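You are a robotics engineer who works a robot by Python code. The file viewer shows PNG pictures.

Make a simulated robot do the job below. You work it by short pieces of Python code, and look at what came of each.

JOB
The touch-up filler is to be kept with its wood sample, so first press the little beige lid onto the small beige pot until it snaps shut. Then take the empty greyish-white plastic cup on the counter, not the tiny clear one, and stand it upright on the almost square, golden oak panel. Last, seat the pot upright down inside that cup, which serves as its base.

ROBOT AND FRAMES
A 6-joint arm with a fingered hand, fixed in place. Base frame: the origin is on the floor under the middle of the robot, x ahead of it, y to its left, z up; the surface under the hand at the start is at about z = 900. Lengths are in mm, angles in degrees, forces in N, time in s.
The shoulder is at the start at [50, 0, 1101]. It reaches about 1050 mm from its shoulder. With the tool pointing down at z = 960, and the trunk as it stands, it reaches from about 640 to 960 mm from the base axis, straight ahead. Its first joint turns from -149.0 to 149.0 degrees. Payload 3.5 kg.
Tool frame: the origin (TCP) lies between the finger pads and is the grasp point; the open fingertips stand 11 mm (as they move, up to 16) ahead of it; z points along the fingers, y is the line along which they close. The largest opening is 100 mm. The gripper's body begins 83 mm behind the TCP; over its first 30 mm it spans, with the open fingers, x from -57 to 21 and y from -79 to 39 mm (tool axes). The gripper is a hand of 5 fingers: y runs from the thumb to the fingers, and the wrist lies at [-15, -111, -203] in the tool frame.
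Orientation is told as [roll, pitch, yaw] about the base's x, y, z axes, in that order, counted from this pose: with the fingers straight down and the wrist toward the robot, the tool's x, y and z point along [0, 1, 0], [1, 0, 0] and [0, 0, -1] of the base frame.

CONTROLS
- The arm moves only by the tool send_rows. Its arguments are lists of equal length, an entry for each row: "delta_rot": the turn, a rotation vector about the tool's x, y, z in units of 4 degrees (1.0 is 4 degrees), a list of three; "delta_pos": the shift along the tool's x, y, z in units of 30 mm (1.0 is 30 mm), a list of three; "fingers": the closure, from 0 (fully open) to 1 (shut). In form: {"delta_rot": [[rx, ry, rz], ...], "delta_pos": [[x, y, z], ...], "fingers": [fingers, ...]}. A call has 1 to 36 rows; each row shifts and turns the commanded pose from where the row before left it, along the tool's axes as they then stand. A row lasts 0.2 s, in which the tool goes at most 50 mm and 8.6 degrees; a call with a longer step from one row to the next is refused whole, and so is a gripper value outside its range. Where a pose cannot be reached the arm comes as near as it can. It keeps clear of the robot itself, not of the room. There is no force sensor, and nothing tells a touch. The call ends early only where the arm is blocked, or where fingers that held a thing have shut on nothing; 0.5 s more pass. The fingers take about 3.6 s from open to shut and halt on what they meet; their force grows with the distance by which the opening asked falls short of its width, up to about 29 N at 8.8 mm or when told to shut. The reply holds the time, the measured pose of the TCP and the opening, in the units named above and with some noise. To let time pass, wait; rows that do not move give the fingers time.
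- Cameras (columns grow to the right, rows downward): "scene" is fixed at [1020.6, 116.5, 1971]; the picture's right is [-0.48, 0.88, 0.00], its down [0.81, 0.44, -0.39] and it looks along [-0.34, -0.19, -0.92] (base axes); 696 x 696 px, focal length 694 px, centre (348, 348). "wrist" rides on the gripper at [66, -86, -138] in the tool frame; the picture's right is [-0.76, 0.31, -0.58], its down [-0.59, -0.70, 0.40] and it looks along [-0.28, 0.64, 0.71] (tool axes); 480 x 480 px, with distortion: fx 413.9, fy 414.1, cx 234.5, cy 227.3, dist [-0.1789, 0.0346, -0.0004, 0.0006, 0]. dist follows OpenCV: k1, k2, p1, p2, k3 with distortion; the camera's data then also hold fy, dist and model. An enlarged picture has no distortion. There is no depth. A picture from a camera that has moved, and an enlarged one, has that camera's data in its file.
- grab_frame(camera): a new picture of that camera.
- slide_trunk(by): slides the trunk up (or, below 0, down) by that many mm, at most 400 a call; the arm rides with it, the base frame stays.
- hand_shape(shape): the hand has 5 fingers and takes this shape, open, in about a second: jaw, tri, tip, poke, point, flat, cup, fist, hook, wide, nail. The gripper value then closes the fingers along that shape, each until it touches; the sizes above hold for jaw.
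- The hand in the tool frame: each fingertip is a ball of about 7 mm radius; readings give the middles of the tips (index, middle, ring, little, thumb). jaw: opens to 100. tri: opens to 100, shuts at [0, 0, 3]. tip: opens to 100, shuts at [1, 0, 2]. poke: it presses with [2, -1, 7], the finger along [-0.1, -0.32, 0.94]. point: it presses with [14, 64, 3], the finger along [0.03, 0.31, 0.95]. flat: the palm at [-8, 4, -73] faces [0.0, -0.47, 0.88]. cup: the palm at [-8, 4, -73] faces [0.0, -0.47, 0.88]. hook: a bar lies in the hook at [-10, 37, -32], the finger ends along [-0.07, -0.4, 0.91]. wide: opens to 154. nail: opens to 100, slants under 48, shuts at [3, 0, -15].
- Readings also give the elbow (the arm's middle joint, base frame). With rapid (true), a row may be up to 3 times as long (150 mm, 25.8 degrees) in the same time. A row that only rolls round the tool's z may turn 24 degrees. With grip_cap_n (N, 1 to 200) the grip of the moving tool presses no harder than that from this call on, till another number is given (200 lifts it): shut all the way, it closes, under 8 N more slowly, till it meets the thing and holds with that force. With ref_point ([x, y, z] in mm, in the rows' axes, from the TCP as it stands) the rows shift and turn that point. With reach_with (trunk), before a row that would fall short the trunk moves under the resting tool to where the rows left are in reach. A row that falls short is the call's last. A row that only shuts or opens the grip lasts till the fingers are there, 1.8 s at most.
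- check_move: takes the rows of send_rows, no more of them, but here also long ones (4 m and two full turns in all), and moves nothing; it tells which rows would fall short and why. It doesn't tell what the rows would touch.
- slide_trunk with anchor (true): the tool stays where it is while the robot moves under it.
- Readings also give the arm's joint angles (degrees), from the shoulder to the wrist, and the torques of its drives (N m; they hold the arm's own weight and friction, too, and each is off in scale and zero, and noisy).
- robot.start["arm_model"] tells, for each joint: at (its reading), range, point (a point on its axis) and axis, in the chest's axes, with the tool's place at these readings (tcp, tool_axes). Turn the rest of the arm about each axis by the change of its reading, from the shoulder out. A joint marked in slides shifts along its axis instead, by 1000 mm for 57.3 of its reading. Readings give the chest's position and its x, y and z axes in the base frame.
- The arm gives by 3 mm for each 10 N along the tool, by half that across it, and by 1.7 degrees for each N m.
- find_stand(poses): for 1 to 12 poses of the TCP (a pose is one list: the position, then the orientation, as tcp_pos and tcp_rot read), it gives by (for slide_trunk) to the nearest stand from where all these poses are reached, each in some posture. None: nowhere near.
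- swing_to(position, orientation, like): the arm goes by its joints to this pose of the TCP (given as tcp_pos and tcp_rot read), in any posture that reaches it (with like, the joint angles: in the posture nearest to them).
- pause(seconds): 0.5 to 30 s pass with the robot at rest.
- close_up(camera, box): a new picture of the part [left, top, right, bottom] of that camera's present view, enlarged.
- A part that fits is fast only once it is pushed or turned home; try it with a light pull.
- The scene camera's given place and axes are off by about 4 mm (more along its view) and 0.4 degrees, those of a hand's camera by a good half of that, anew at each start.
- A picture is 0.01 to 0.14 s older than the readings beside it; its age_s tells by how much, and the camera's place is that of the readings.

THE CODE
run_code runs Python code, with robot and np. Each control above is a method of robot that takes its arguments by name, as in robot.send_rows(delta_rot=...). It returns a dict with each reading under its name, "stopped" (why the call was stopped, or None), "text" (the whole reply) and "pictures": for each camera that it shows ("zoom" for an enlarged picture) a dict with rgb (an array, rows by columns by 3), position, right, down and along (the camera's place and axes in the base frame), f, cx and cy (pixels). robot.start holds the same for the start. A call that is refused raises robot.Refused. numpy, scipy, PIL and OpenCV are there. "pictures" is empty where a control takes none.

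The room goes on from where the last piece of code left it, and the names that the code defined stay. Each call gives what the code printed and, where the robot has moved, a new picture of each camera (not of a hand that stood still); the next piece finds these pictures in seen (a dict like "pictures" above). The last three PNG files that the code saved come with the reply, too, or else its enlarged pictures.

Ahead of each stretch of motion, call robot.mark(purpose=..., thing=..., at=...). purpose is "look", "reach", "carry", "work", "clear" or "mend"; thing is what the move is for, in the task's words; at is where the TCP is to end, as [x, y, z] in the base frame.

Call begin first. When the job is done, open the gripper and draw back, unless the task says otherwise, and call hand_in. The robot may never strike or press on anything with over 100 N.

Request:
begin()

```text
The code runs in /workdir/runs/start0.
t: 0.0
tcp_pos: [589.1, -184.4, 1161.1]
tcp_rot: [0.0, 0.1, 0.0]
grip_width: 99.8
shape: jaw
fingertips: [[6.3, 55.2, -0.1], [-10.5, 56.2, 4.7], [-28.1, 57.8, 0.0], [-43.2, 52.8, -20.6], [-0.4, -57.7, 2.7]]
joint angles: [24.8, 119.1, 0.0, 3.6, 14.7, -84.9, -21.6]
joint torques: [-0.5, 11.91, 0.26, 12.93, 0.24, 1.16, -0.01]
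elbow: [400.1, -160.4, 1315.7]
trunk travel left (down, up): [-596.0, 114.0]
chest position: [-0.4, 0.0, 1100.8]
chest axes: [[1.0, 0.0002, 0.0009], [-0.0002, 1.0, -0.0002], [-0.0009, 0.0002, 1.0]]
at 0 s; pictures: scene, wrist
```

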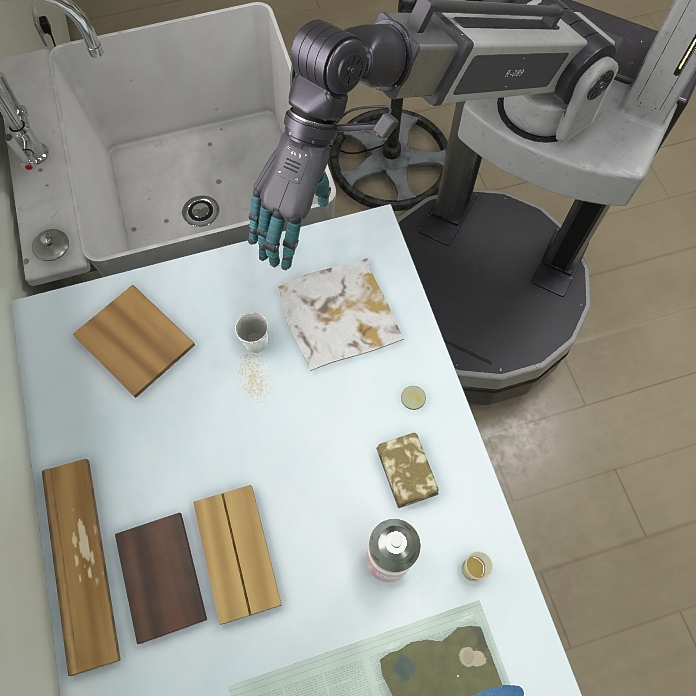

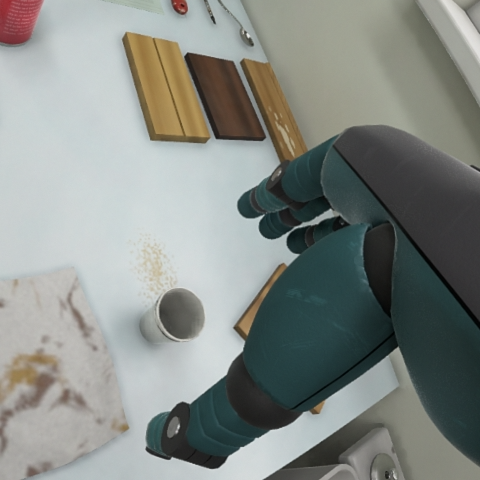

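```python
from PIL import Image
import os
print(os.getcwd())
print({k:(v if k!='pictures' else None) for k,v in robot.start.items()})
for c,p in robot.start['pictures'].items():
    print(c,{k:v for k,v in p.items() if k!='rgb'})
Z={}
for n,b in dict(lid=[383,367,443,427],pot=[446,536,506,596],cup=[212,292,292,372]).items():
    r=robot.close_up(camera='scene',box=b)
    p=r['pictures']['zoom'];Z[n]=p
    print(n,{k:v for k,v in p.items() if k!='rgb'},p['rgb'].shape)
```

```text
/workdir/runs/start0
{'stopped': None, 'text': 't: 0.0\ntcp_pos: [589.1, -184.4, 1161.1]\ntcp_rot: [0.0, 0.1, 0.0]\ngrip_width: 99.8\nshape: jaw\nfingertips: [[6.3, 55.2, -0.1], [-10.5, 56.2, 4.7], [-28.1, 57.8, 0.0], [-43.2, 52.8, -20.6], [-0.4, -57.7, 2.7]]\njoint angles: [24.8, 119.1, 0.0, 3.6, 14.7, -84.9, -21.6]\njoint torques: [-0.5, 11.91, 0.26, 12.93, 0.24, 1.16, -0.01]\nelbow: [400.1, -160.4, 1315.7]\ntrunk travel left (down, up): [-596.0, 114.0]\nchest position: [-0.4, 0.0, 1100.8]\nchest axes: [[1.0, 0.0002, 0.0009], [-0.0002, 1.0, -0.0002], [-0.0009, 0.0002, 1.0]]', 't': 0.0, 'tcp_pos': [589.1, -184.4, 1161.1], 'tcp_rot': [0.0, 0.1, 0.0], 'grip_width': 99.8, 'shape': 'jaw', 'fingertips': [[6.3, 55.2, -0.1], [-10.5, 56.2, 4.7], [-28.1, 57.8, 0.0], [-43.2, 52.8, -20.6], [-0.4, -57.7, 2.7]], 'joint angles': [24.8, 119.1, 0.0, 3.6, 14.7, -84.9, -21.6], 'joint torques': [-0.5, 11.91, 0.26, 12.93, 0.24, 1.16, -0.01], 'elbow': [400.1, -160.4, 1315.7], 'trunk travel left (down, up)': [-596.0, 114.0], 'chest position': [-0.4, 0.0, 1100.8], 'chest axes': [[1.0, 0.0002, 0.0009], [-0.0002, 1.0, -0.0002], [-0.0009, 0.0002, 1.0]], 'pictures': None, 'arm_model': {'at': [24.83, 119.1, 0.0, 3.56, 14.7, -84.91, -21.63], 'range': [[-147.0, 147.0], [38.0, 138.0], [0.0, 0.0], [0.0, 19.0], [-164.0, 164.0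], [-115.0, 115.0], [-172.0, 172.0]], 'point': [[50.8, -0.2, -129.7], [50.9, -0.2, 0.3], [336.6, -132.4, 175.1], [401.7, -162.5, 215.0], [401.7, -162.5, 215.0], [481.1, -199.3, 263.5], [520.1, -199.2, 211.6]], 'axis': [[-0.0009, 0.0002, -1.0], [-0.42, -0.9075, 0.0002], [0.0, 0.0, 0.0], [0.7934, -0.3671, 0.4856], [0.7934, -0.3671, 0.4856], [-0.2944, -0.9296, -0.2217], [0.6011, 0.0002, -0.7992]], 'slides': [False, False, False, True, False, False, False], 'tcp': [592.1, -184.2, 60.5], 'tool_axes': [[-0.0002, 1.0, 0.0002], [1.0, 0.0002, -0.0009], [-0.0009, 0.0002, -1.0]]}}
scene {'position': array([1020.6,  116.5, 1971. ]), 'right': array([-0.4771,  0.8788,  0.    ]), 'down': array([ 0.8086,  0.439 , -0.3917]), 'along': array([-0.3443, -0.1869, -0.9201]), 'f': 693.8, 'cx': 348.0, 'cy': 348.0, 'age_s': 0.102}
wrist {'position': array([ 503.5, -118.2, 1300.1]), 'right': array([ 0.3066, -0.7571,  0.5768]), 'down': array([-0.7027, -0.5889, -0.3993]), 'along': array([ 0.6421, -0.2829, -0.7126]), 'f': 413.9, 'cx': 234.5, 'cy': 227.3, 'fy': 414.1, 'dist': array([-0.1789,  0.0346, -0.0004,  0.0006,  0.    ]), 'model': 'radial', 'age_s': 0.027}
lid {'position': array([1020.6,  116.5, 1971. ]), 'right': array([-0.4771,  0.8788,  0.    ]), 'down': array([ 0.8086,  0.439 , -0.3917]), 'along': array([-0.3443, -0.1869, -0.9201]), 'f': 8047.6, 'cx': -406.0, 'cy': -220.4, 'age_s': 0.102} (696, 696, 3)
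pot {'position': array([1020.6,  116.5, 1971. ]), 'right': array([-0.4771,  0.8788,  0.    ]), 'down': array([ 0.8086,  0.439 , -0.3917]), 'along': array([-0.3443, -0.1869, -0.9201]), 'f': 8047.6, 'cx': -1136.8, 'cy': -2180.8, 'age_s': 0.102} (696, 696, 3)
cup {'position': array([1020.6,  116.5, 1971. ]), 'right': array([-0.4771,  0.8788,  0.    ]), 'down': array([ 0.8086,  0.439 , -0.3917]), 'along': array([-0.3443, -0.1869, -0.9201]), 'f': 6035.7, 'cx': 1183.2, 'cy': 487.2, 'age_s': 0.102} (696, 696, 3)
at 0 s; pictures: 002_zoom.png, 003_zoom.png, 004_zoom.png
```

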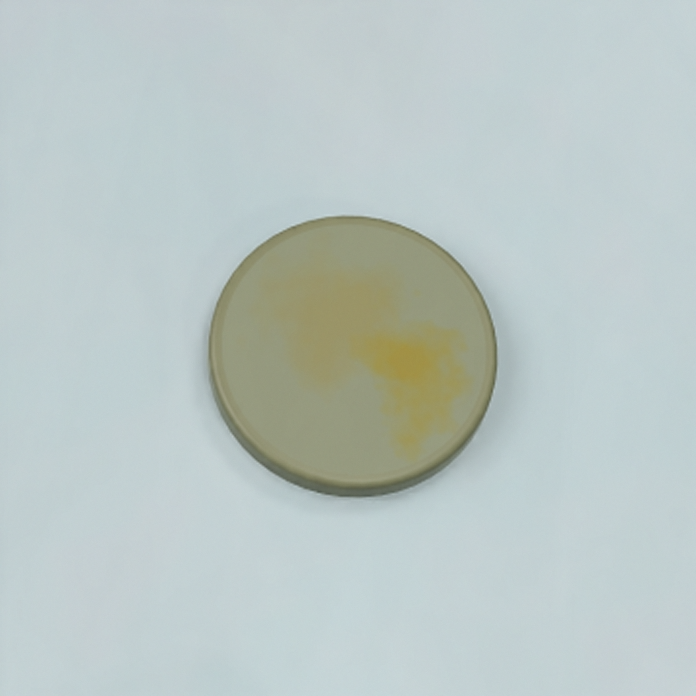

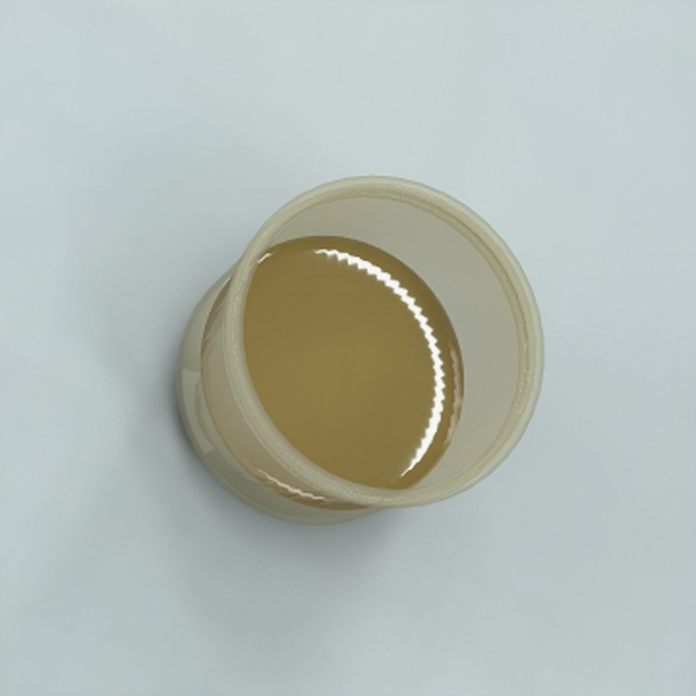

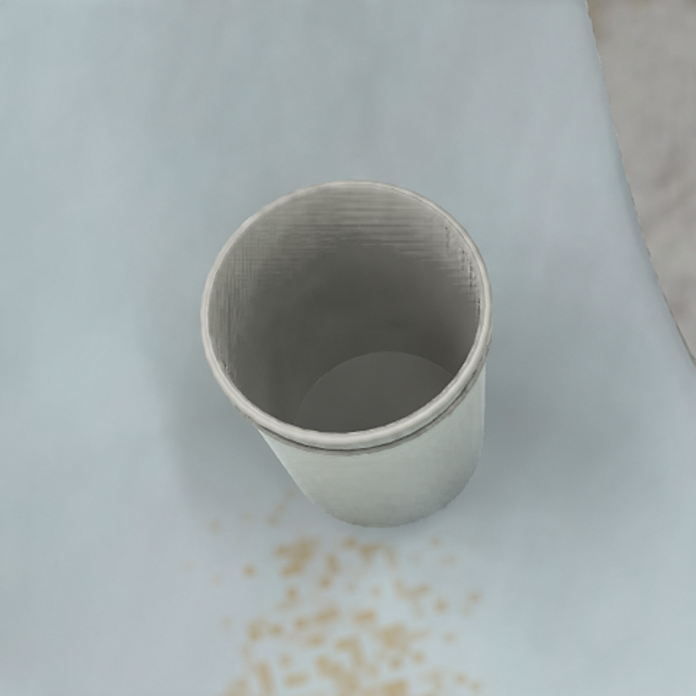

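```python
for n,b in dict(cloth=[420,600,520,696],low=[330,480,560,696],left=[0,430,300,696]).items():
    r=robot.close_up(camera='scene',box=b)
    p=r['pictures']['zoom'];Z[n]=p
    print(n,{k:v for k,v in p.items() if k!='rgb'},p['rgb'].shape)
```

```text
cloth {'position': array([1020.6,  116.5, 1971. ]), 'right': array([-0.4771,  0.8788,  0.    ]), 'down': array([ 0.8086,  0.439 , -0.3917]), 'along': array([-0.3443, -0.1869, -0.9201]), 'f': 4828.6, 'cx': -501.1, 'cy': -1726.1, 'age_s': 0.102} (696, 696, 3)
low {'position': array([1020.6,  116.5, 1971. ]), 'right': array([-0.4771,  0.8788,  0.    ]), 'down': array([ 0.8086,  0.439 , -0.3917]), 'along': array([-0.3443, -0.1869, -0.9201]), 'f': 2099.4, 'cx': 54.5, 'cy': -357.1, 'age_s': 0.102} (696, 696, 3)
left {'position': array([1020.6,  116.5, 1971. ]), 'right': array([-0.4771,  0.8788,  0.    ]), 'down': array([ 0.8086,  0.439 , -0.3917]), 'along': array([-0.3443, -0.1869, -0.9201]), 'f': 1609.5, 'cx': 807.4, 'cy': -111.4, 'age_s': 0.102} (696, 696, 3)
at 0 s; pictures: 005_zoom.png, 006_zoom.png, 007_zoom.png
```

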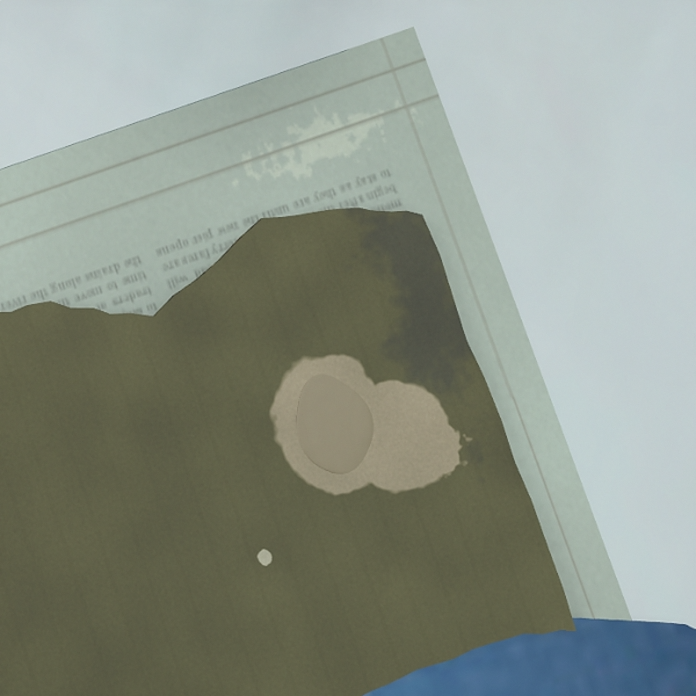

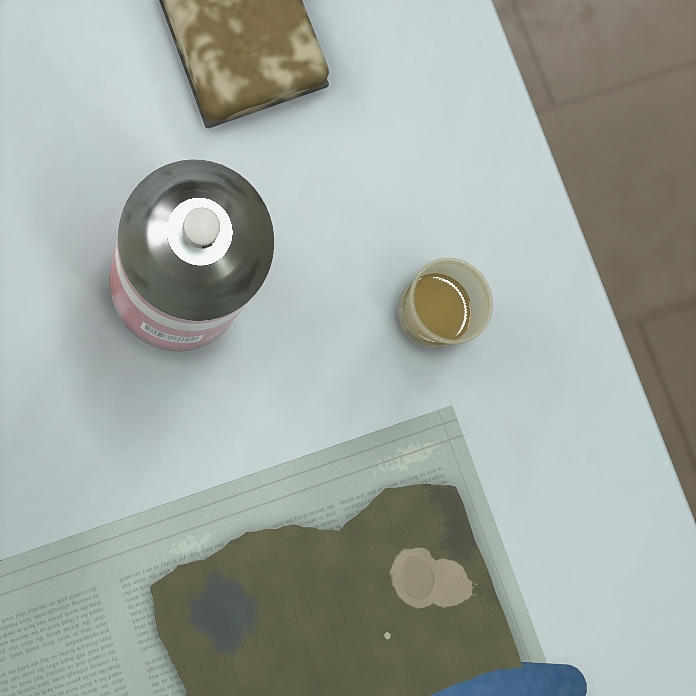

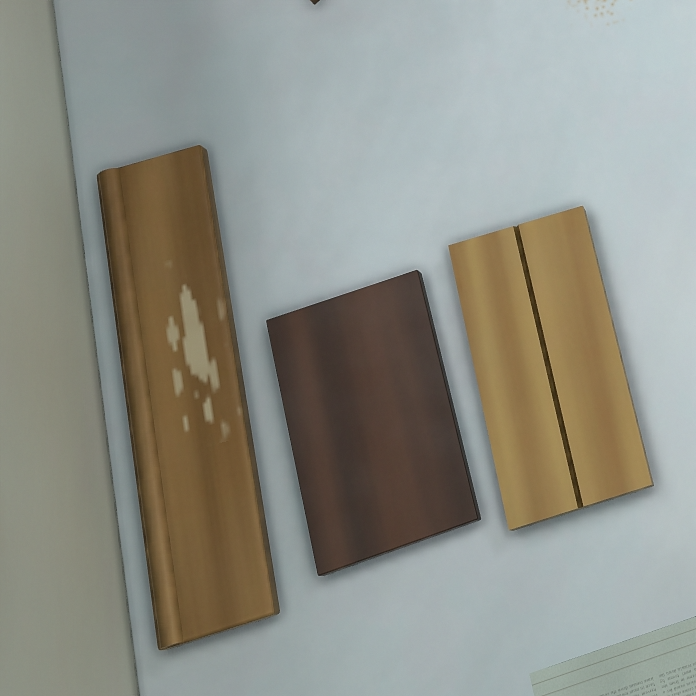

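```python
import cv2
from scipy.optimize import least_squares
from scipy.spatial.transform import Rotation as Rot
def ray(p,u,v):
    if 'dist' in p and p.get('dist') is not None:
        K=np.array([[p['f'],0,p['cx']],[0,p.get('fy',p['f']),p['cy']],[0,0,1]])
        x,y=cv2.undistortPointsIter(np.array([[[u,v]]],float),K,np.array(p['dist'],float),None,None,(3,50,1e-9))[0,0]
    else:
        x,y=(u-p['cx'])/p['f'],(v-p['cy'])/p['f']
    d=np.array(p['along'])+x*np.array(p['right'])+y*np.array(p['down'])
    return np.array(p['position'],float),d/np.linalg.norm(d)
def onz(p,u,v,z):
    o,d=ray(p,u,v); return o+d*(z-o[2])/d[2]
def proj(p,P):
    P=np.atleast_2d(P)-np.array(p['position'])
    x=P@p['right']/(P@p['along']);y=P@p['down']/(P@p['along'])
    if 'dist' in p and p.get('dist') is not None:
        k1,k2,p1,p2,k3=p['dist'];r2=x*x+y*y
        s=1+k1*r2+k2*r2**2+k3*r2**3
        x,y=x*s+2*p1*x*y+p2*(r2+2*x*x),y*s+p1*(r2+2*y*y)+2*p2*x*y
    return np.stack([p['cx']+p['f']*x,p['cy']+p.get('fy',p['f'])*y],-1)
def tri(obs):
    A=np.zeros((3,3));b=np.zeros(3)
    for p,u,v in obs:
        o,d=ray(p,u,v);M=np.eye(3)-np.outer(d,d);A+=M;b+=M@o
    X=np.linalg.solve(A,b)
    return X,[np.linalg.norm(np.cross(X-ray(p,u,v)[0],ray(p,u,v)[1])) for p,u,v in obs]
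def circ(p,pts,z):
    P=np.array([onz(p,u,v,z) for u,v in pts])[:,:2]
    A=np.c_[2*P,np.ones(len(P))];s=np.linalg.lstsq(A,(P**2).sum(1),rcond=None)[0]
    r=np.sqrt(s[2]+s[0]**2+s[1]**2)
    return s[:2],r,np.std(np.linalg.norm(P-s[:2],axis=1))
np.set_printoptions(precision=2,suppress=True)
print('lid',circ(Z['lid'],[(209,350),(350,215),(497,355),(355,486),(250,255),(452,254),(252,445),(455,447)],907))
for z in (930,940,950):print('pot rim',z,circ(Z['pot'],[(375,176),(545,345),(395,506),(226,335),(500,228),(272,218),(500,462),(275,455)],z))
print('pot base',circ(Z['pot'],[(177,380),(187,325),(210,287),(190,440),(240,500),(320,524),(370,515)],900))
for z in (950,960,970,980):print('cup rim',z,circ(Z['cup'],[(201,320),(355,181),(493,305),(340,447),(250,215),(455,218),(445,405),(240,408)],z))
print('cup base',circ(Z['cup'],[(380,527),(330,515),(430,516),(465,488),(482,450),(305,495)],900))
S0=robot.start['pictures']['scene'];W0=robot.start['pictures']['wrist']
for n,b in dict(panel=[64,270,204,410],mid=[260,240,460,440]).items():
    r=robot.close_up(camera='scene',box=b)
    Z[n]=r['pictures']['zoom']
r=robot.close_up(camera='wrist',box=[125,270,225,370]);Z['wcup']=r['pictures']['zoom']
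```

```text
lid (array([647.88,  34.63]), np.float64(19.98152688033289), np.float64(0.16487936668307845))
pot rim 930 (array([839.54, 233.13]), np.float64(19.765812856195964), np.float64(0.24212689671491092))
pot rim 940 (array([841.28, 232.01]), np.float64(19.57593953384394), np.float64(0.23980098992605486))
pot rim 950 (array([843.02, 230.89]), np.float64(19.386066211510165), np.float64(0.23747508313726043))
pot base (array([844.15, 230.3 ]), np.float64(16.897526703484395), np.float64(0.08278940586368566))
cup rim 950 (array([ 681.6 , -244.76]), np.float64(27.224731704073626), np.float64(0.22072018454152922))
cup rim 960 (array([ 684.92, -241.22]), np.float64(26.958083989050216), np.float64(0.2185583805793537))
cup rim 970 (array([ 688.24, -237.68]), np.float64(26.691436274035784), np.float64(0.21639657661720124))
cup rim 980 (array([ 691.56, -234.14]), np.float64(26.424788559005407), np.float64(0.21423477265496563))
cup base (array([ 684.08, -241.95]), np.float64(19.22823430810273), np.float64(0.0996646063793496))
at 0 s; pictures: 008_zoom.png, 009_zoom.png, 010_zoom.png
```

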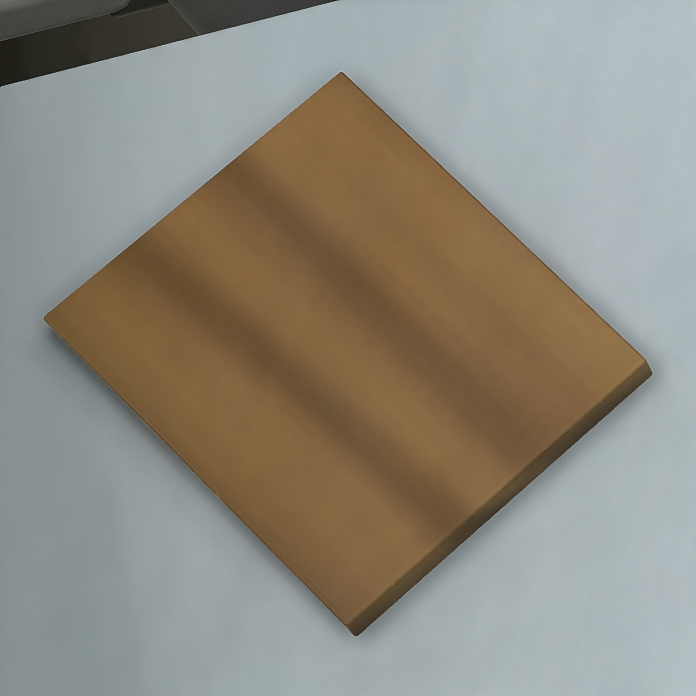

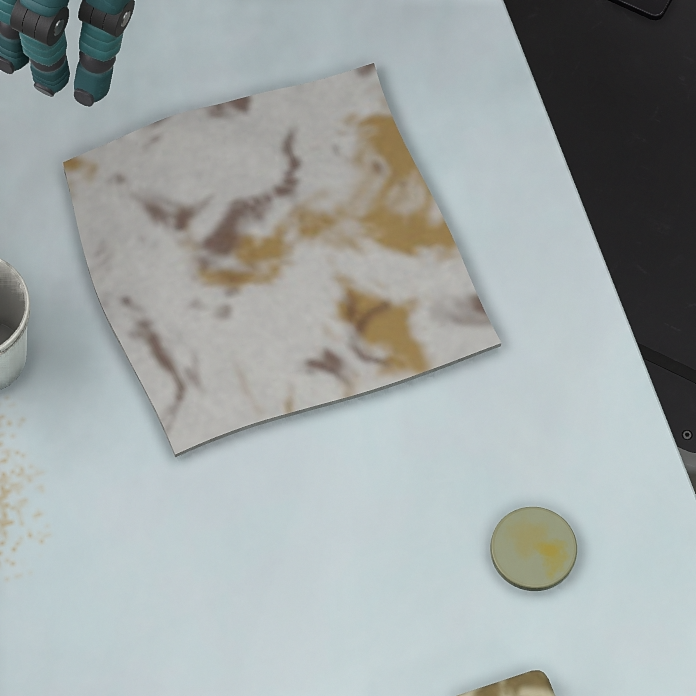

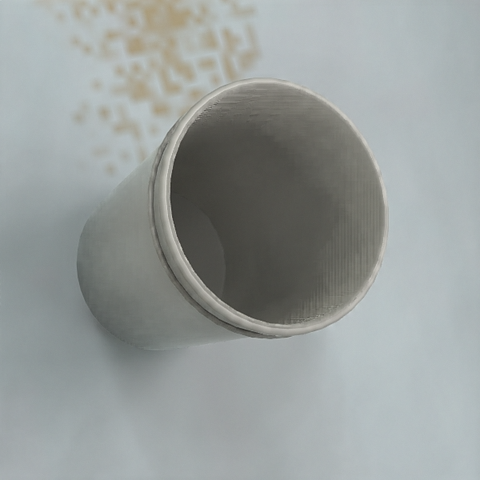

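```python
r=robot.close_up(camera='scene',box=[235,160,345,275]);Z['hand']=r['pictures']['zoom']
r=robot.close_up(camera='wrist',box=[225,150,345,270]);Z['wf']=r['pictures']['zoom']
r=robot.close_up(camera='wrist',box=[130,360,250,480]);Z['wt']=r['pictures']['zoom']
pc=[onz(Z['panel'],u,v,912) for u,v in [(342,72),(44,318),(350,625),(645,360)]]
print(np.array(pc),np.mean(pc,0))
for poses in ([[648,35,908,0,0,0]],[[844,230,958,0,0,15]],[[684,-242,945,0,0,-20]],[[775,-415,960,0,0,-25]],
              [[648,35,908,0,0,0],[844,230,958,0,0,15],[684,-242,945,0,0,-20],[775,-415,960,0,0,-25],[648,35,1000,0,0,0]]):
    print(robot.find_stand(poses=poses)['text'])
```

```text
[[ 696.83 -481.97  912.  ]
 [ 821.56 -515.44  912.  ]
 [ 862.04 -361.29  912.  ]
 [ 737.95 -329.12  912.  ]] [ 779.6  -421.96  912.  ]
by: 0.0
by: 0.0
by: 0.0
by: 0.0
by: 0.0
at 0 s; pictures: scene, wrist, 011_zoom.png, 012_zoom.png, 013_zoom.png
```

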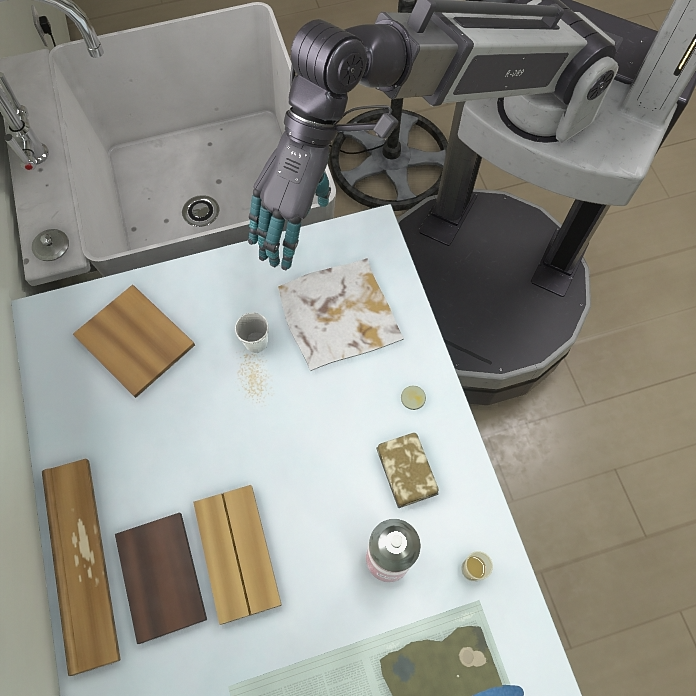

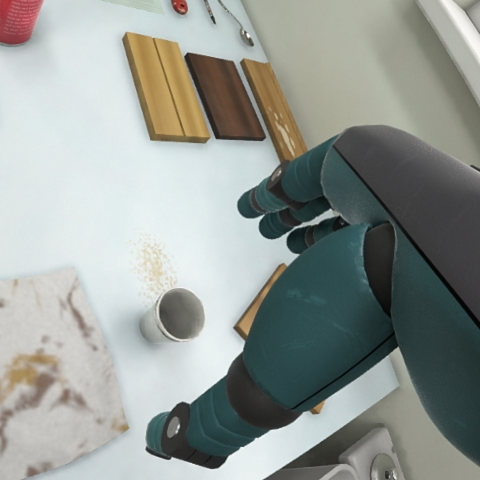

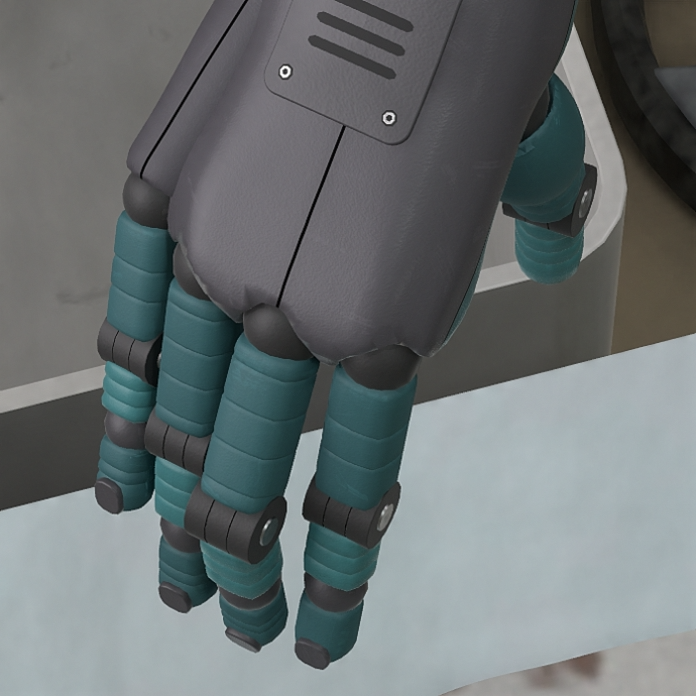

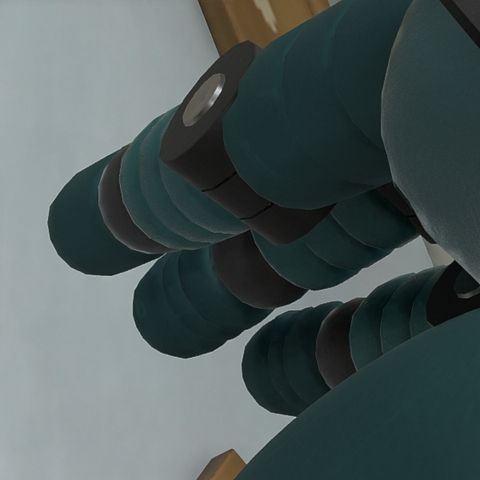

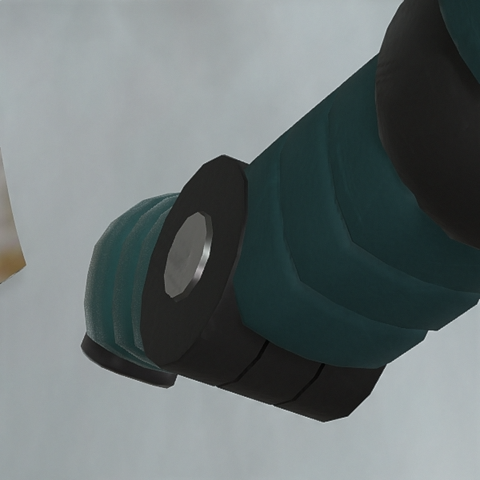

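```python
r=robot.close_up(camera='wrist',box=[110,10,280,180]);Z['wb']=r['pictures']['zoom']
r=robot.close_up(camera='wrist',box=[0,255,190,445]);Z['wcl']=r['pictures']['zoom']
r=robot.close_up(camera='scene',box=[105,470,295,660]);Z['sb']=r['pictures']['zoom']
for k in ('wb','wcl','wcup'):print({a:b for a,b in Z[k].items() if a!='rgb'})
print(r['text'])
```

```text
{'position': array([ 503.5, -118.2, 1300.1]), 'right': array([ 0.31, -0.76,  0.58]), 'down': array([-0.7 , -0.59, -0.4 ]), 'along': array([ 0.64, -0.28, -0.71]), 'f': 1069.1, 'cx': 350.9, 'cy': 602.5, 'age_s': 0.027}
{'position': array([ 503.5, -118.2, 1300.1]), 'right': array([ 0.31, -0.76,  0.58]), 'down': array([-0.7 , -0.59, -0.4 ]), 'along': array([ 0.64, -0.28, -0.71]), 'f': 896.6, 'cx': 576.6, 'cy': -57.6, 'age_s': 0.027}
{'position': array([ 503.5, -118.2, 1300.1]), 'right': array([ 0.31, -0.76,  0.58]), 'down': array([-0.7 , -0.59, -0.4 ]), 'along': array([ 0.64, -0.28, -0.71]), 'f': 1889.4, 'cx': 520.7, 'cy': -195.2, 'age_s': 0.027}
3.66 times; it has an f, cx and cy of its own
at 0 s; pictures: 020_zoom.png, 021_zoom.png, 022_zoom.png
```

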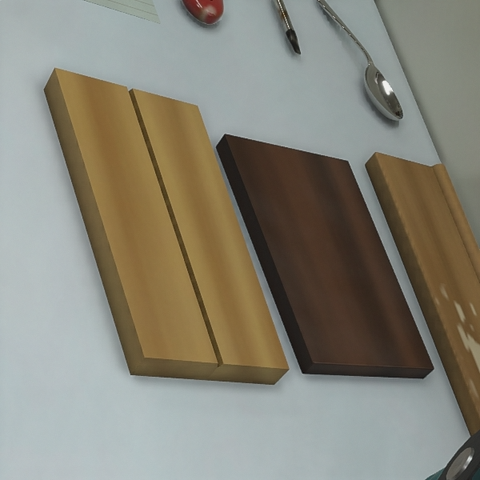

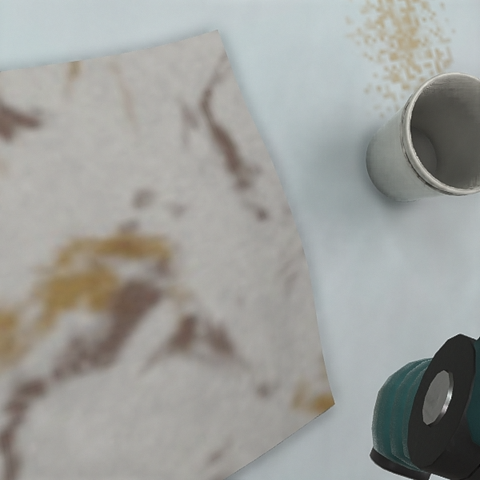

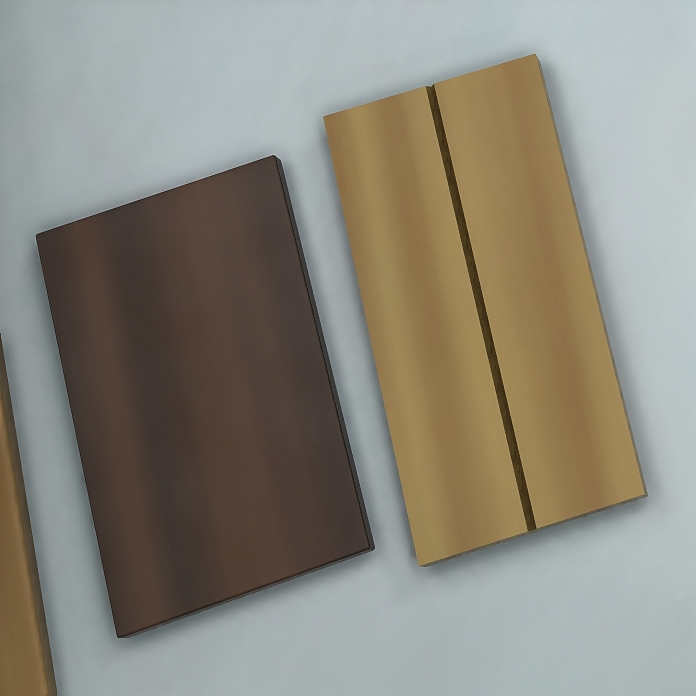

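```python
M=[(('sb',535,54),('wb',144,358)),(('sb',324,116),('wb',289,370)),(('sb',643,495),('wb',55,68)),(('sb',419,564),('wb',197,105)),
(('sb',274,155),('wb',312,363)),(('sb',36,235),('wb',434,369)),(('sb',369,547),('wb',225,134)),(('sb',117,636),('wb',348,161)),
(('mid',175,454),('wcl',218,30)),(('mid',63,162),('wcl',335,405))]
for a,b in M:
    print(tri([(Z[a[0]],a[1],a[2]),(Z[b[0]],b[1],b[2])]))
for z in (950,955,960,965):print('cup rim wrist',z,circ(Z['wcup'],[(255,78),(389,220),(278,337),(162,195),(200,100),(340,110),(345,312),(195,285)],z))
for z in (895,900,905):print('cup base wrist',z,circ(Z['wcup'],[(77,265),(82,233),(85,300),(105,328),(130,344),(150,349)],z))
R0=np.array([[0,1,0],[1,0,0],[0,0,-1]],float).T
def Rm(rpy): return Rot.from_euler('xyz',rpy,degrees=True).as_matrix()@R0
def tips(r): return np.array(r['tcp_pos'])+np.array(r['fingertips'])@Rm(r['tcp_rot']).T
T=tips(robot.start)
print(proj(Z['hand'],T));print(proj(Z['wf'],T));print(proj(Z['wt'],T))
print('can', [circ(Z['low'],[(118,238),(193,160),(274,242),(197,321)],z) for z in (1000,1020,1040,1060)], circ(Z['low'],[(111,285),(120,318),(150,344),(180,351),(215,341),(238,318)],900))
print('block',[onz(S0,u,v,925) for u,v in [(378,443),(416,432),(438,492),(399,504)]])
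```

```text
(array([ 895.2 , -119.53,  914.14]), [np.float64(0.45575170088946754), np.float64(0.4557517008894306)])
(array([ 958.74, -183.18,  913.97]), [np.float64(0.038702885308694), np.float64(0.038702885308767594)])
(array([1022.34,    7.98,  916.02]), [np.float64(0.06335520271908728), np.float64(0.06335520271899603)])
(array([1085.07,  -55.21,  916.66]), [np.float64(0.03835860475821524), np.float64(0.03835860475832805)])
(array([ 981.67, -193.36,  909.52]), [np.float64(0.30979229805164615), np.float64(0.30979229805166236)])
(array([1054.77, -261.26,  909.4 ]), [np.float64(0.3473568942273963), np.float64(0.3473568942273758)])
(array([1089.51,  -76.66,  911.73]), [np.float64(0.30393485147833027), np.float64(0.3039348514784609)])
(array([1162.38, -144.4 ,  911.42]), [np.float64(0.4552238150867767), np.float64(0.45522381508679216)])
(array([ 685.95, -134.58,  903.4 ]), [np.float64(1.2261994648216372), np.float64(1.2261994648215382)])
(array([ 576.6 , -261.58,  901.83]), [np.float64(1.369620660461884), np.float64(1.369620660461956)])
cup rim wrist 950 (array([ 686.48, -242.91]), np.float64(27.417628879458807), np.float64(0.33998248378241674))
cup rim wrist 955 (array([ 683.86, -241.13]), np.float64(27.02606034361838), np.float64(0.33512697844424094))
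cup rim wrist 960 (array([ 681.25, -239.35]), np.float64(26.63449180778497), np.float64(0.33027147310605676))
cup rim wrist 965 (array([ 678.64, -237.57]), np.float64(26.24292327195057), np.float64(0.32541596776786685))
cup base wrist 895 (array([ 684.24, -241.07]), np.float64(19.063258839029455), np.float64(0.011724870401033389))
cup base wrist 900 (array([ 682.01, -239.55]), np.float64(18.827968060964878), np.float64(0.011580154646862626))
cup base wrist 905 (array([ 679.78, -238.03]), np.float64(18.592677282907864), np.float64(0.011435438892730621))
[[340.62 612.3 ]
 [275.1  595.32]
 [201.52 557.3 ]
 [144.02 462.88]
 [563.48 232.75]]
[[ 103.28  244.96]
 [ 178.08  331.6 ]
 [ 299.75  386.26]
 [ 490.78  424.45]
 [-230.72 1209.23]]
[[ 463.56 -517.01]
 [ 528.45 -441.86]
 [ 633.99 -394.44]
 [ 799.7  -361.32]
 [ 173.83  319.44]]
can [(array([882.46, 113.71]), np.float64(34.979555107970704), np.float64(0.017818912209485376)), (array([885.3 , 113.77]), np.float64(34.259069935798905), np.float64(0.01745189033082352)), (array([888.15, 113.82]), np.float64(33.53858476365531), np.float64(0.017084868452147756)), (array([891.  , 113.88]), np.float64(32.818099591511384), np.float64(0.0167178465734778))] (array([889.26, 114.54]), np.float64(33.66155103750606), np.float64(0.2960987149900801))
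block [array([747.52,  21.12, 925.  ]), array([703.66,  65.02, 925.  ]), array([771.62, 135.53, 925.  ]), array([815.63,  92.02, 925.  ])]
at 0 s; pictures: none, as the robot has not moved
```

```python
from scipy.ndimage import map_coordinates, gaussian_filter1d
import matplotlib
```

```text
Traceback (most recent call last):
  File "code7", line 2, in <module>
    import matplotlib
ModuleNotFoundError: No module named 'matplotlib'
at 0 s; pictures: none, as the robot has not moved
```

```python
from scipy.ndimage import map_coordinates, gaussian_filter1d
def unwrap(p,c,z,r0,r1,nr=300,na=900):
    a=np.linspace(-np.pi,np.pi,na,endpoint=False);rr=np.linspace(r0,r1,nr)
    A,Rr=np.meshgrid(a,rr)
    P=np.stack([c[0]+Rr*np.cos(A),c[1]+Rr*np.sin(A),np.full_like(A,z)],-1).reshape(-1,3)
    uv=proj(p,P)
    im=np.stack([map_coordinates(p['rgb'][...,k].astype(float),[uv[:,1],uv[:,0]],order=1) for k in range(3)],-1).reshape(nr,na,3)
    return im,a,rr
im,a,rr=unwrap(Z['lid'],[647.88,34.63],907,16,24)
g=gaussian_filter1d(im[...,2],3,axis=0,order=1)
e=rr[g.argmax(0)]
print(np.c_[np.degrees(a),e][::30].T)
Image.fromarray(np.clip((im-60)*1.7,0,255).astype('uint8')).save('u_lid.png')
c=Z['lid']['rgb'][380:520,200:500]
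Image.fromarray(np.clip((cv2.resize(c,None,fx=3.5,fy=3.5,interpolation=cv2.INTER_CUBIC).astype(float)-60)*1.7,0,255).astype('uint8')).save('c_lid.png')
for z in (900,902,904,906):print(z,circ(Z['cup'],[(385,351),(345,360),(315,382),(300,410),(425,357),(453,374)],z))
```

```text
[[-180.   -168.   -156.   -144.   -132.   -120.   -108.    -96.    -84.
   -72.    -60.    -48.    -36.    -24.    -12.      0.     12.     24.
    36.     48.     60.     72.     84.     96.    108.    120.    132.
   144.    156.    168.  ]
 [  19.85   19.85   19.8    19.88   19.85   19.91   19.91   19.99   20.04
    20.15   20.23   20.79   21.03   21.3    21.48   21.59   21.62   21.59
    21.54   21.35   21.14   20.84   20.41   20.2    20.12   20.04   19.96
    19.93   19.93   19.88]]
900 (array([ 683.49, -242.3 ]), np.float64(17.586454981899642), np.float64(0.1477190363885748))
902 (array([ 684.12, -241.63]), np.float64(17.553613796149172), np.float64(0.14744318384618074))
904 (array([ 684.75, -240.96]), np.float64(17.520772610369892), np.float64(0.14716733130384496))
906 (array([ 685.38, -240.29]), np.float64(17.487931424605538), np.float64(0.14689147876153918))
at 0 s; pictures: u_lid.png, c_lid.png
```

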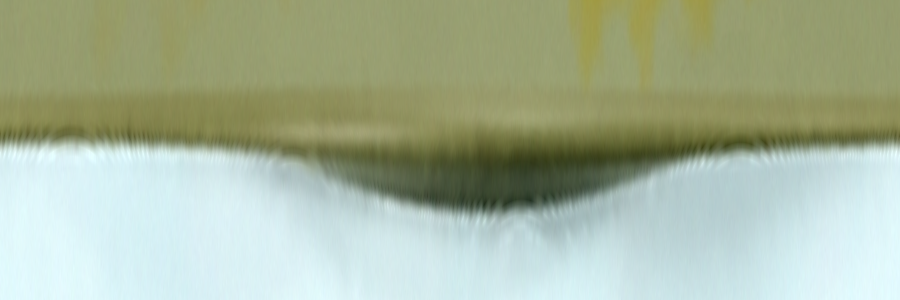

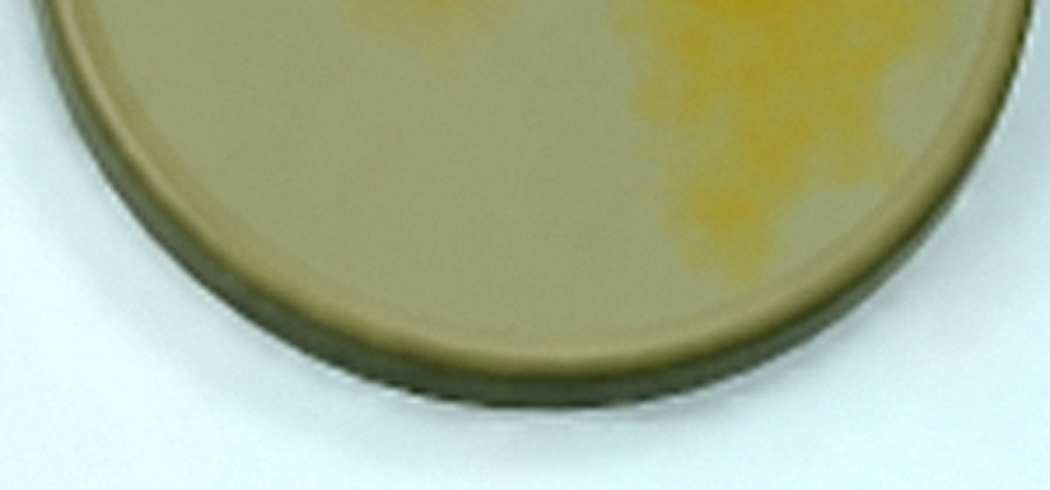

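```python
from scipy.interpolate import CubicSpline, PchipInterpolator
class St: pass
st=St(); st.p=np.array(robot.start['tcp_pos'],float); st.R=Rm([0,0.05,0]); st.f=0.0; st.last=robot.start
def rows_from(poses,fs):
    p,R=st.p.copy(),st.R.copy();dp=[];dr=[]
    for q,Q in poses:
        dp.append((R.T@(q-p)/30).tolist());dr.append((Rot.from_matrix(R.T@Q).as_rotvec(degrees=True)/4).tolist());p,R=q,Q
    return dict(delta_pos=dp,delta_rot=dr,fingers=[float(np.clip(f,0,1)) for f in fs])
def path(ctrl,R1=None,n=None,f=None,v=28,fend=0.8):
    """Bezier from the present commanded pose through control points, eased"""
    C=np.array([st.p]+[np.array(c,float) for c in ctrl]);t=np.linspace(0,1,400)
    from math import comb
    k=len(C)-1;B=sum(comb(k,i)*((1-t)**(k-i)*t**i)[:,None]*C[i] for i in range(k+1))
    s=np.r_[0,np.cumsum(np.linalg.norm(np.diff(B,axis=0),axis=1))]+t*1e-9
    R1=st.R if R1 is None else R1
    rv=Rot.from_matrix(st.R.T@R1).as_rotvec()
    if n is None:n=max(2,int(np.ceil(max(1.5*s[-1]/v,1.5*np.degrees(np.linalg.norm(rv))/6))))
    u=np.arange(1,n+1)/n;e=3*u**2-2*u**3
    poses=[(np.array([np.interp(x*s[-1],s,B[:,j]) for j in range(3)]),st.R@Rot.from_rotvec(rv*x).as_matrix()) for x in e]
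    f=st.f if f is None else f
    return poses,[st.f+(f-st.f)*min(1,x/fend) for x in u]
def show(r):
    st.last=r
    print('t',r['t'],'stop',r['stopped'],'tcp',r['tcp_pos'],r['tcp_rot'],'err',np.array(r['tcp_pos'])-st.p,'w',r['grip_width'])
    print(' tips',r['fingertips']);print(' q',r['joint angles'],'tau',r['joint torques'],'chest',r['chest position'])
def run(poses,fs,**kw):
    r=robot.send_rows(**rows_from(poses,fs),**kw)
    st.p,st.R=poses[-1][0].copy(),poses[-1][1].copy();st.f=fs[-1]
    show(r)
    if r['stopped']:print(r['text'])
    return r
def check(poses,fs):
    print(robot.check_move(**rows_from(poses,fs))['text'])
robot.mark(purpose='reach',thing='little beige lid',at=[648,35,910])
r=robot.hand_shape(shape='tri');show(r)
check(*path([[630,-20,1120],[648,35,1060],[648,35,975]],Rm([0,0,15]),f=0.42,v=36))
check(*path([[630,-20,1120],[648,35,1060],[648,35,908]],Rm([0,0,15]),f=0.42,v=36))
```

```text
t 0.9 stop None tcp [589.4, -184.6, 1161.3] [0.0, 0.0, 0.0] err [ 0.3 -0.2  0.2] w 99.8
 tips [[9.7, 54.9, 0.8], [-8.9, 57.1, 4.5], [-23.7, -14.6, -33.6], [-36.0, -12.4, -41.2], [-0.4, -57.7, 2.7]]
 q [24.8, 119.1, 0.0, 3.6, 14.7, -84.9, -21.6] tau [-0.45, 12.15, 0.32, 12.73, 0.22, 1.13, -0.01] chest [-0.5, 0.0, 1100.8]
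every row is in reach
fingertips at the last pose, as now bent (base frame): [[701.0, 58.0, 976.0], [707.0, 41.0, 972.0], [641.0, 8.0, 1010.0], [646.0, -2.0, 1017.0], [594.0, 20.0, 972.0]]
every row is in reach
fingertips at the last pose, as now bent (base frame): [[701.0, 58.0, 908.0], [707.0, 42.0, 904.0], [641.0, 8.0, 942.0], [646.0, -2.0, 949.0], [594.0, 20.0, 905.0]]
at 1 s; pictures: scene, wrist
```

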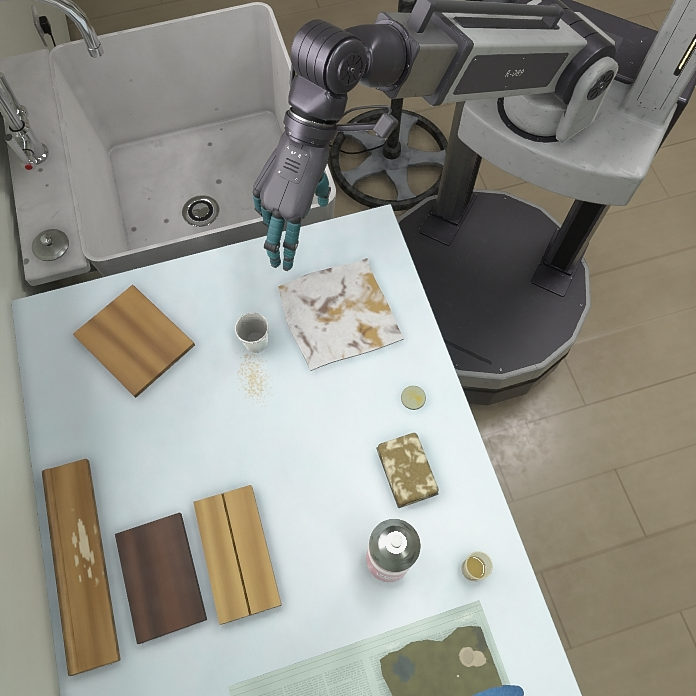

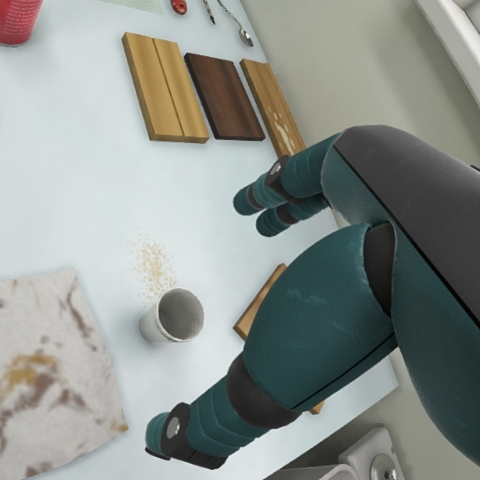

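```python
V=[]  # views: (readings, wrist picture, scene picture)
def snap():
    w=robot.grab_frame(camera='wrist');s=robot.grab_frame(camera='scene')
    V.append(dict(r=st.last,w=w['pictures']['wrist'],s=s['pictures']['scene'],p=st.p.copy(),R=st.R.copy()))
    return w
def zoom(cam,P,half,name):
    p=V[-1]['w' if cam=='wrist' else 's'];u,v=proj(p,np.array(P,float))[0]
    N=480 if cam=='wrist' else 696
    u=np.clip(u,half,N-half);v=np.clip(v,half,N-half)
    r=robot.close_up(camera=cam,box=[int(u-half),int(v-half),int(u-half)+2*half,int(v-half)+2*half])
    Z[name]=r['pictures']['zoom'];Z[name]['view']=len(V)-1
    return Z[name]
w=snap();print(w['text'])
zoom('wrist',tips(st.last)[:2].mean(0),45,'wf0');zoom('scene',tips(st.last)[:2].mean(0),40,'sf0')
r=run(*path([[630,-20,1120],[648,35,1060],[648,35,970]],Rm([0,0,15]),f=0.42,v=36))
snap()
zoom('wrist',[648,35,903],50,'wlid1');zoom('wrist',tips(st.last)[:2].mean(0),50,'wf1');zoom('scene',tips(st.last)[:2].mean(0),50,'sf1');
```

```text
taken
t 4.8 stop None tcp [650.0, 36.0, 970.4] [-0.3, 0.1, 14.6] err [2.  1.  0.4] w 58.4
 tips [[7.8, 36.2, 4.2], [-8.4, 36.3, 2.3], [-22.8, -16.8, -41.2], [-32.4, -16.1, -49.0], [-0.4, -36.9, 2.9]]
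 q [0.8, 98.3, 0.0, 1.3, 10.3, -62.9, -17.4] tau [-0.12, 12.32, 0.42, 2.35, 0.2, 1.08, -0.04] chest [-0.3, 0.5, 1100.8]
at 5 s; pictures: scene, wrist, 034_zoom.png, 035_zoom.png, 036_zoom.png
```

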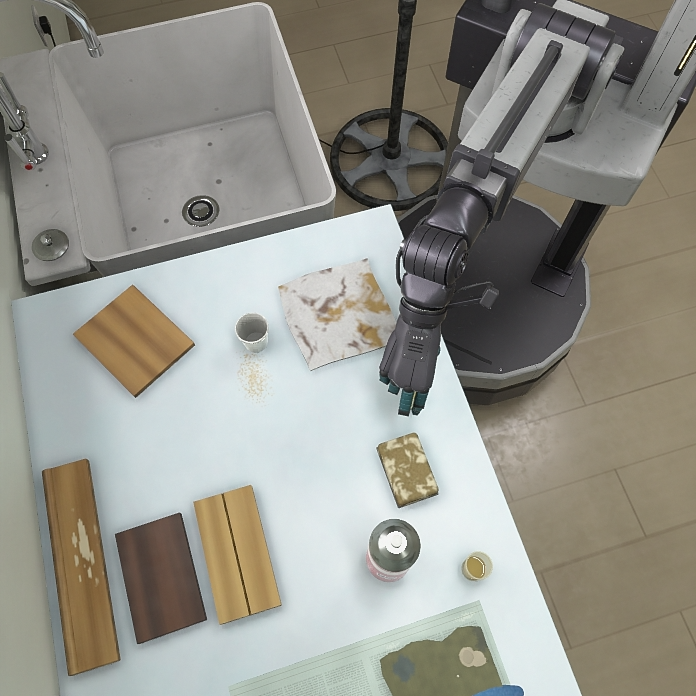

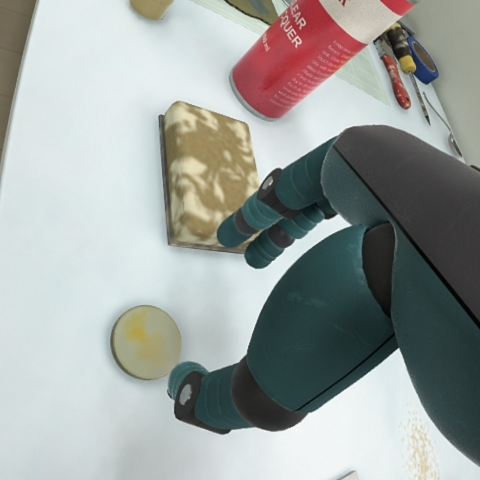

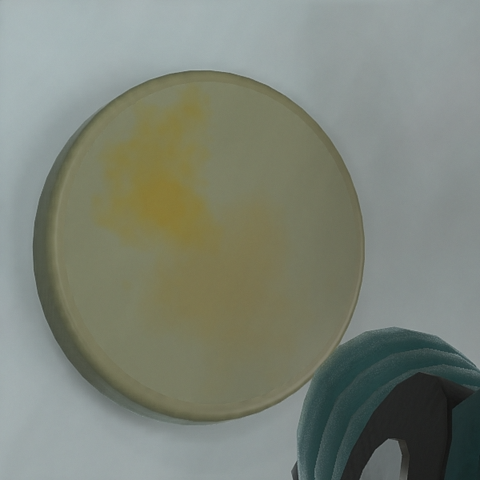

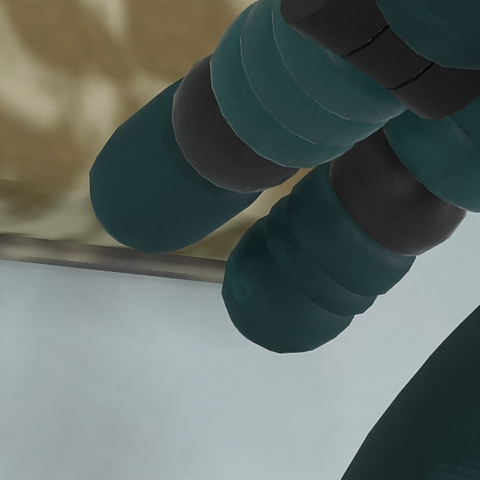

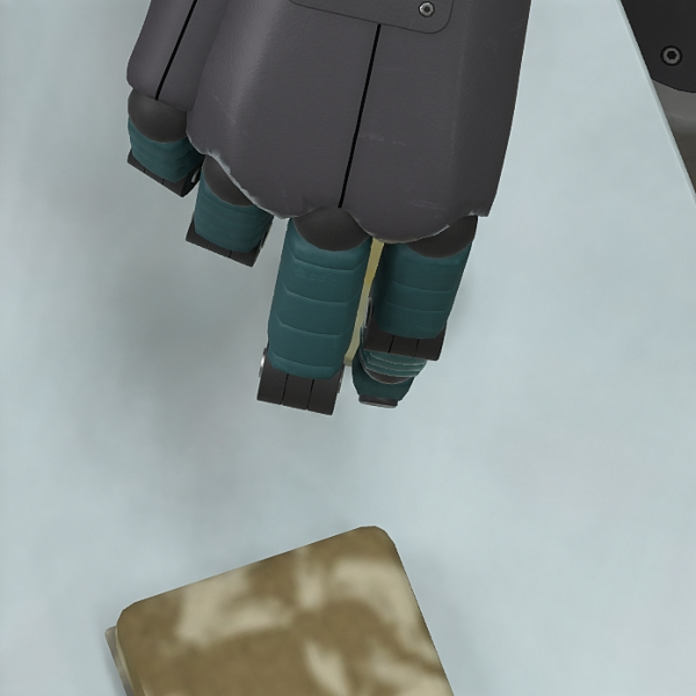

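```python
CM=np.array([66,-86,-138.])
def campose(n=8):
    ps=[robot.grab_frame(camera='wrist')['pictures']['wrist'] for _ in range(n)]
    return np.array([p['position'] for p in ps]),np.array([p['along'] for p in ps])
a,b=campose(4);print(a,b*100)
print(Z['wlid1']['position'],Z['wf1']['position'],W0['position'],Z['wf0']['position'])
for z in (902,905,908):print(z,circ(Z['wlid1'],[(205,70),(365,248),(300,108),(345,170),(340,340),(270,405),(130,90)],z))
for z in (896,899,902):print(z,circ(Z['wlid1'],[(33,252),(45,182),(52,333),(100,392),(185,425)],z))
print(proj(Z['wf1'],tips(st.last)),Z['wf1']['f'])
zoom('scene',[735,-205,900],40,'sdust');zoom('scene',[760,78,925],58,'sblock')
zoom('wrist',[735,-205,900],50,'wdust1');zoom('wrist',[760,78,915],85,'wblock1');zoom('wrist',[844,230,910],40,'wpot1');
```

```text
[[ 549.5   78.1 1109. ]
 [ 549.5   78.1 1109. ]
 [ 549.5   78.1 1109. ]
 [ 549.5   78.1 1109. ]] [[ 68.98 -11.24 -71.53]
 [ 68.98 -11.24 -71.53]
 [ 68.98 -11.24 -71.53]
 [ 68.98 -11.24 -71.53]]
[ 549.5   78.1 1109. ] [ 549.5   78.1 1109. ] [ 503.5 -118.2 1300.1] [ 503.7 -118.4 1300.3]
902 (array([644.56,  37.74]), np.float64(20.152418640308312), np.float64(0.11813460206418398))
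905 (array([643.18,  38.33]), np.float64(19.86035460204769), np.float64(0.11642250638209191))
908 (array([641.8 ,  38.91]), np.float64(19.568290563774514), np.float64(0.11471041070001337))
896 (array([645.46,  37.28]), np.float64(20.476017166534636), np.float64(0.02178060935942989))
899 (array([644.1 ,  37.86]), np.float64(20.187622558556235), np.float64(0.021473840213485237))
902 (array([642.75,  38.43]), np.float64(19.89922795058374), np.float64(0.021167071067599897))
[[173.44 199.51]
 [305.26 284.5 ]
 [636.6  743.7 ]
 [817.23 783.82]
 [-31.17 935.96]] 1970.7
at 5 s; pictures: 044_zoom.png, 045_zoom.png, 046_zoom.png
```

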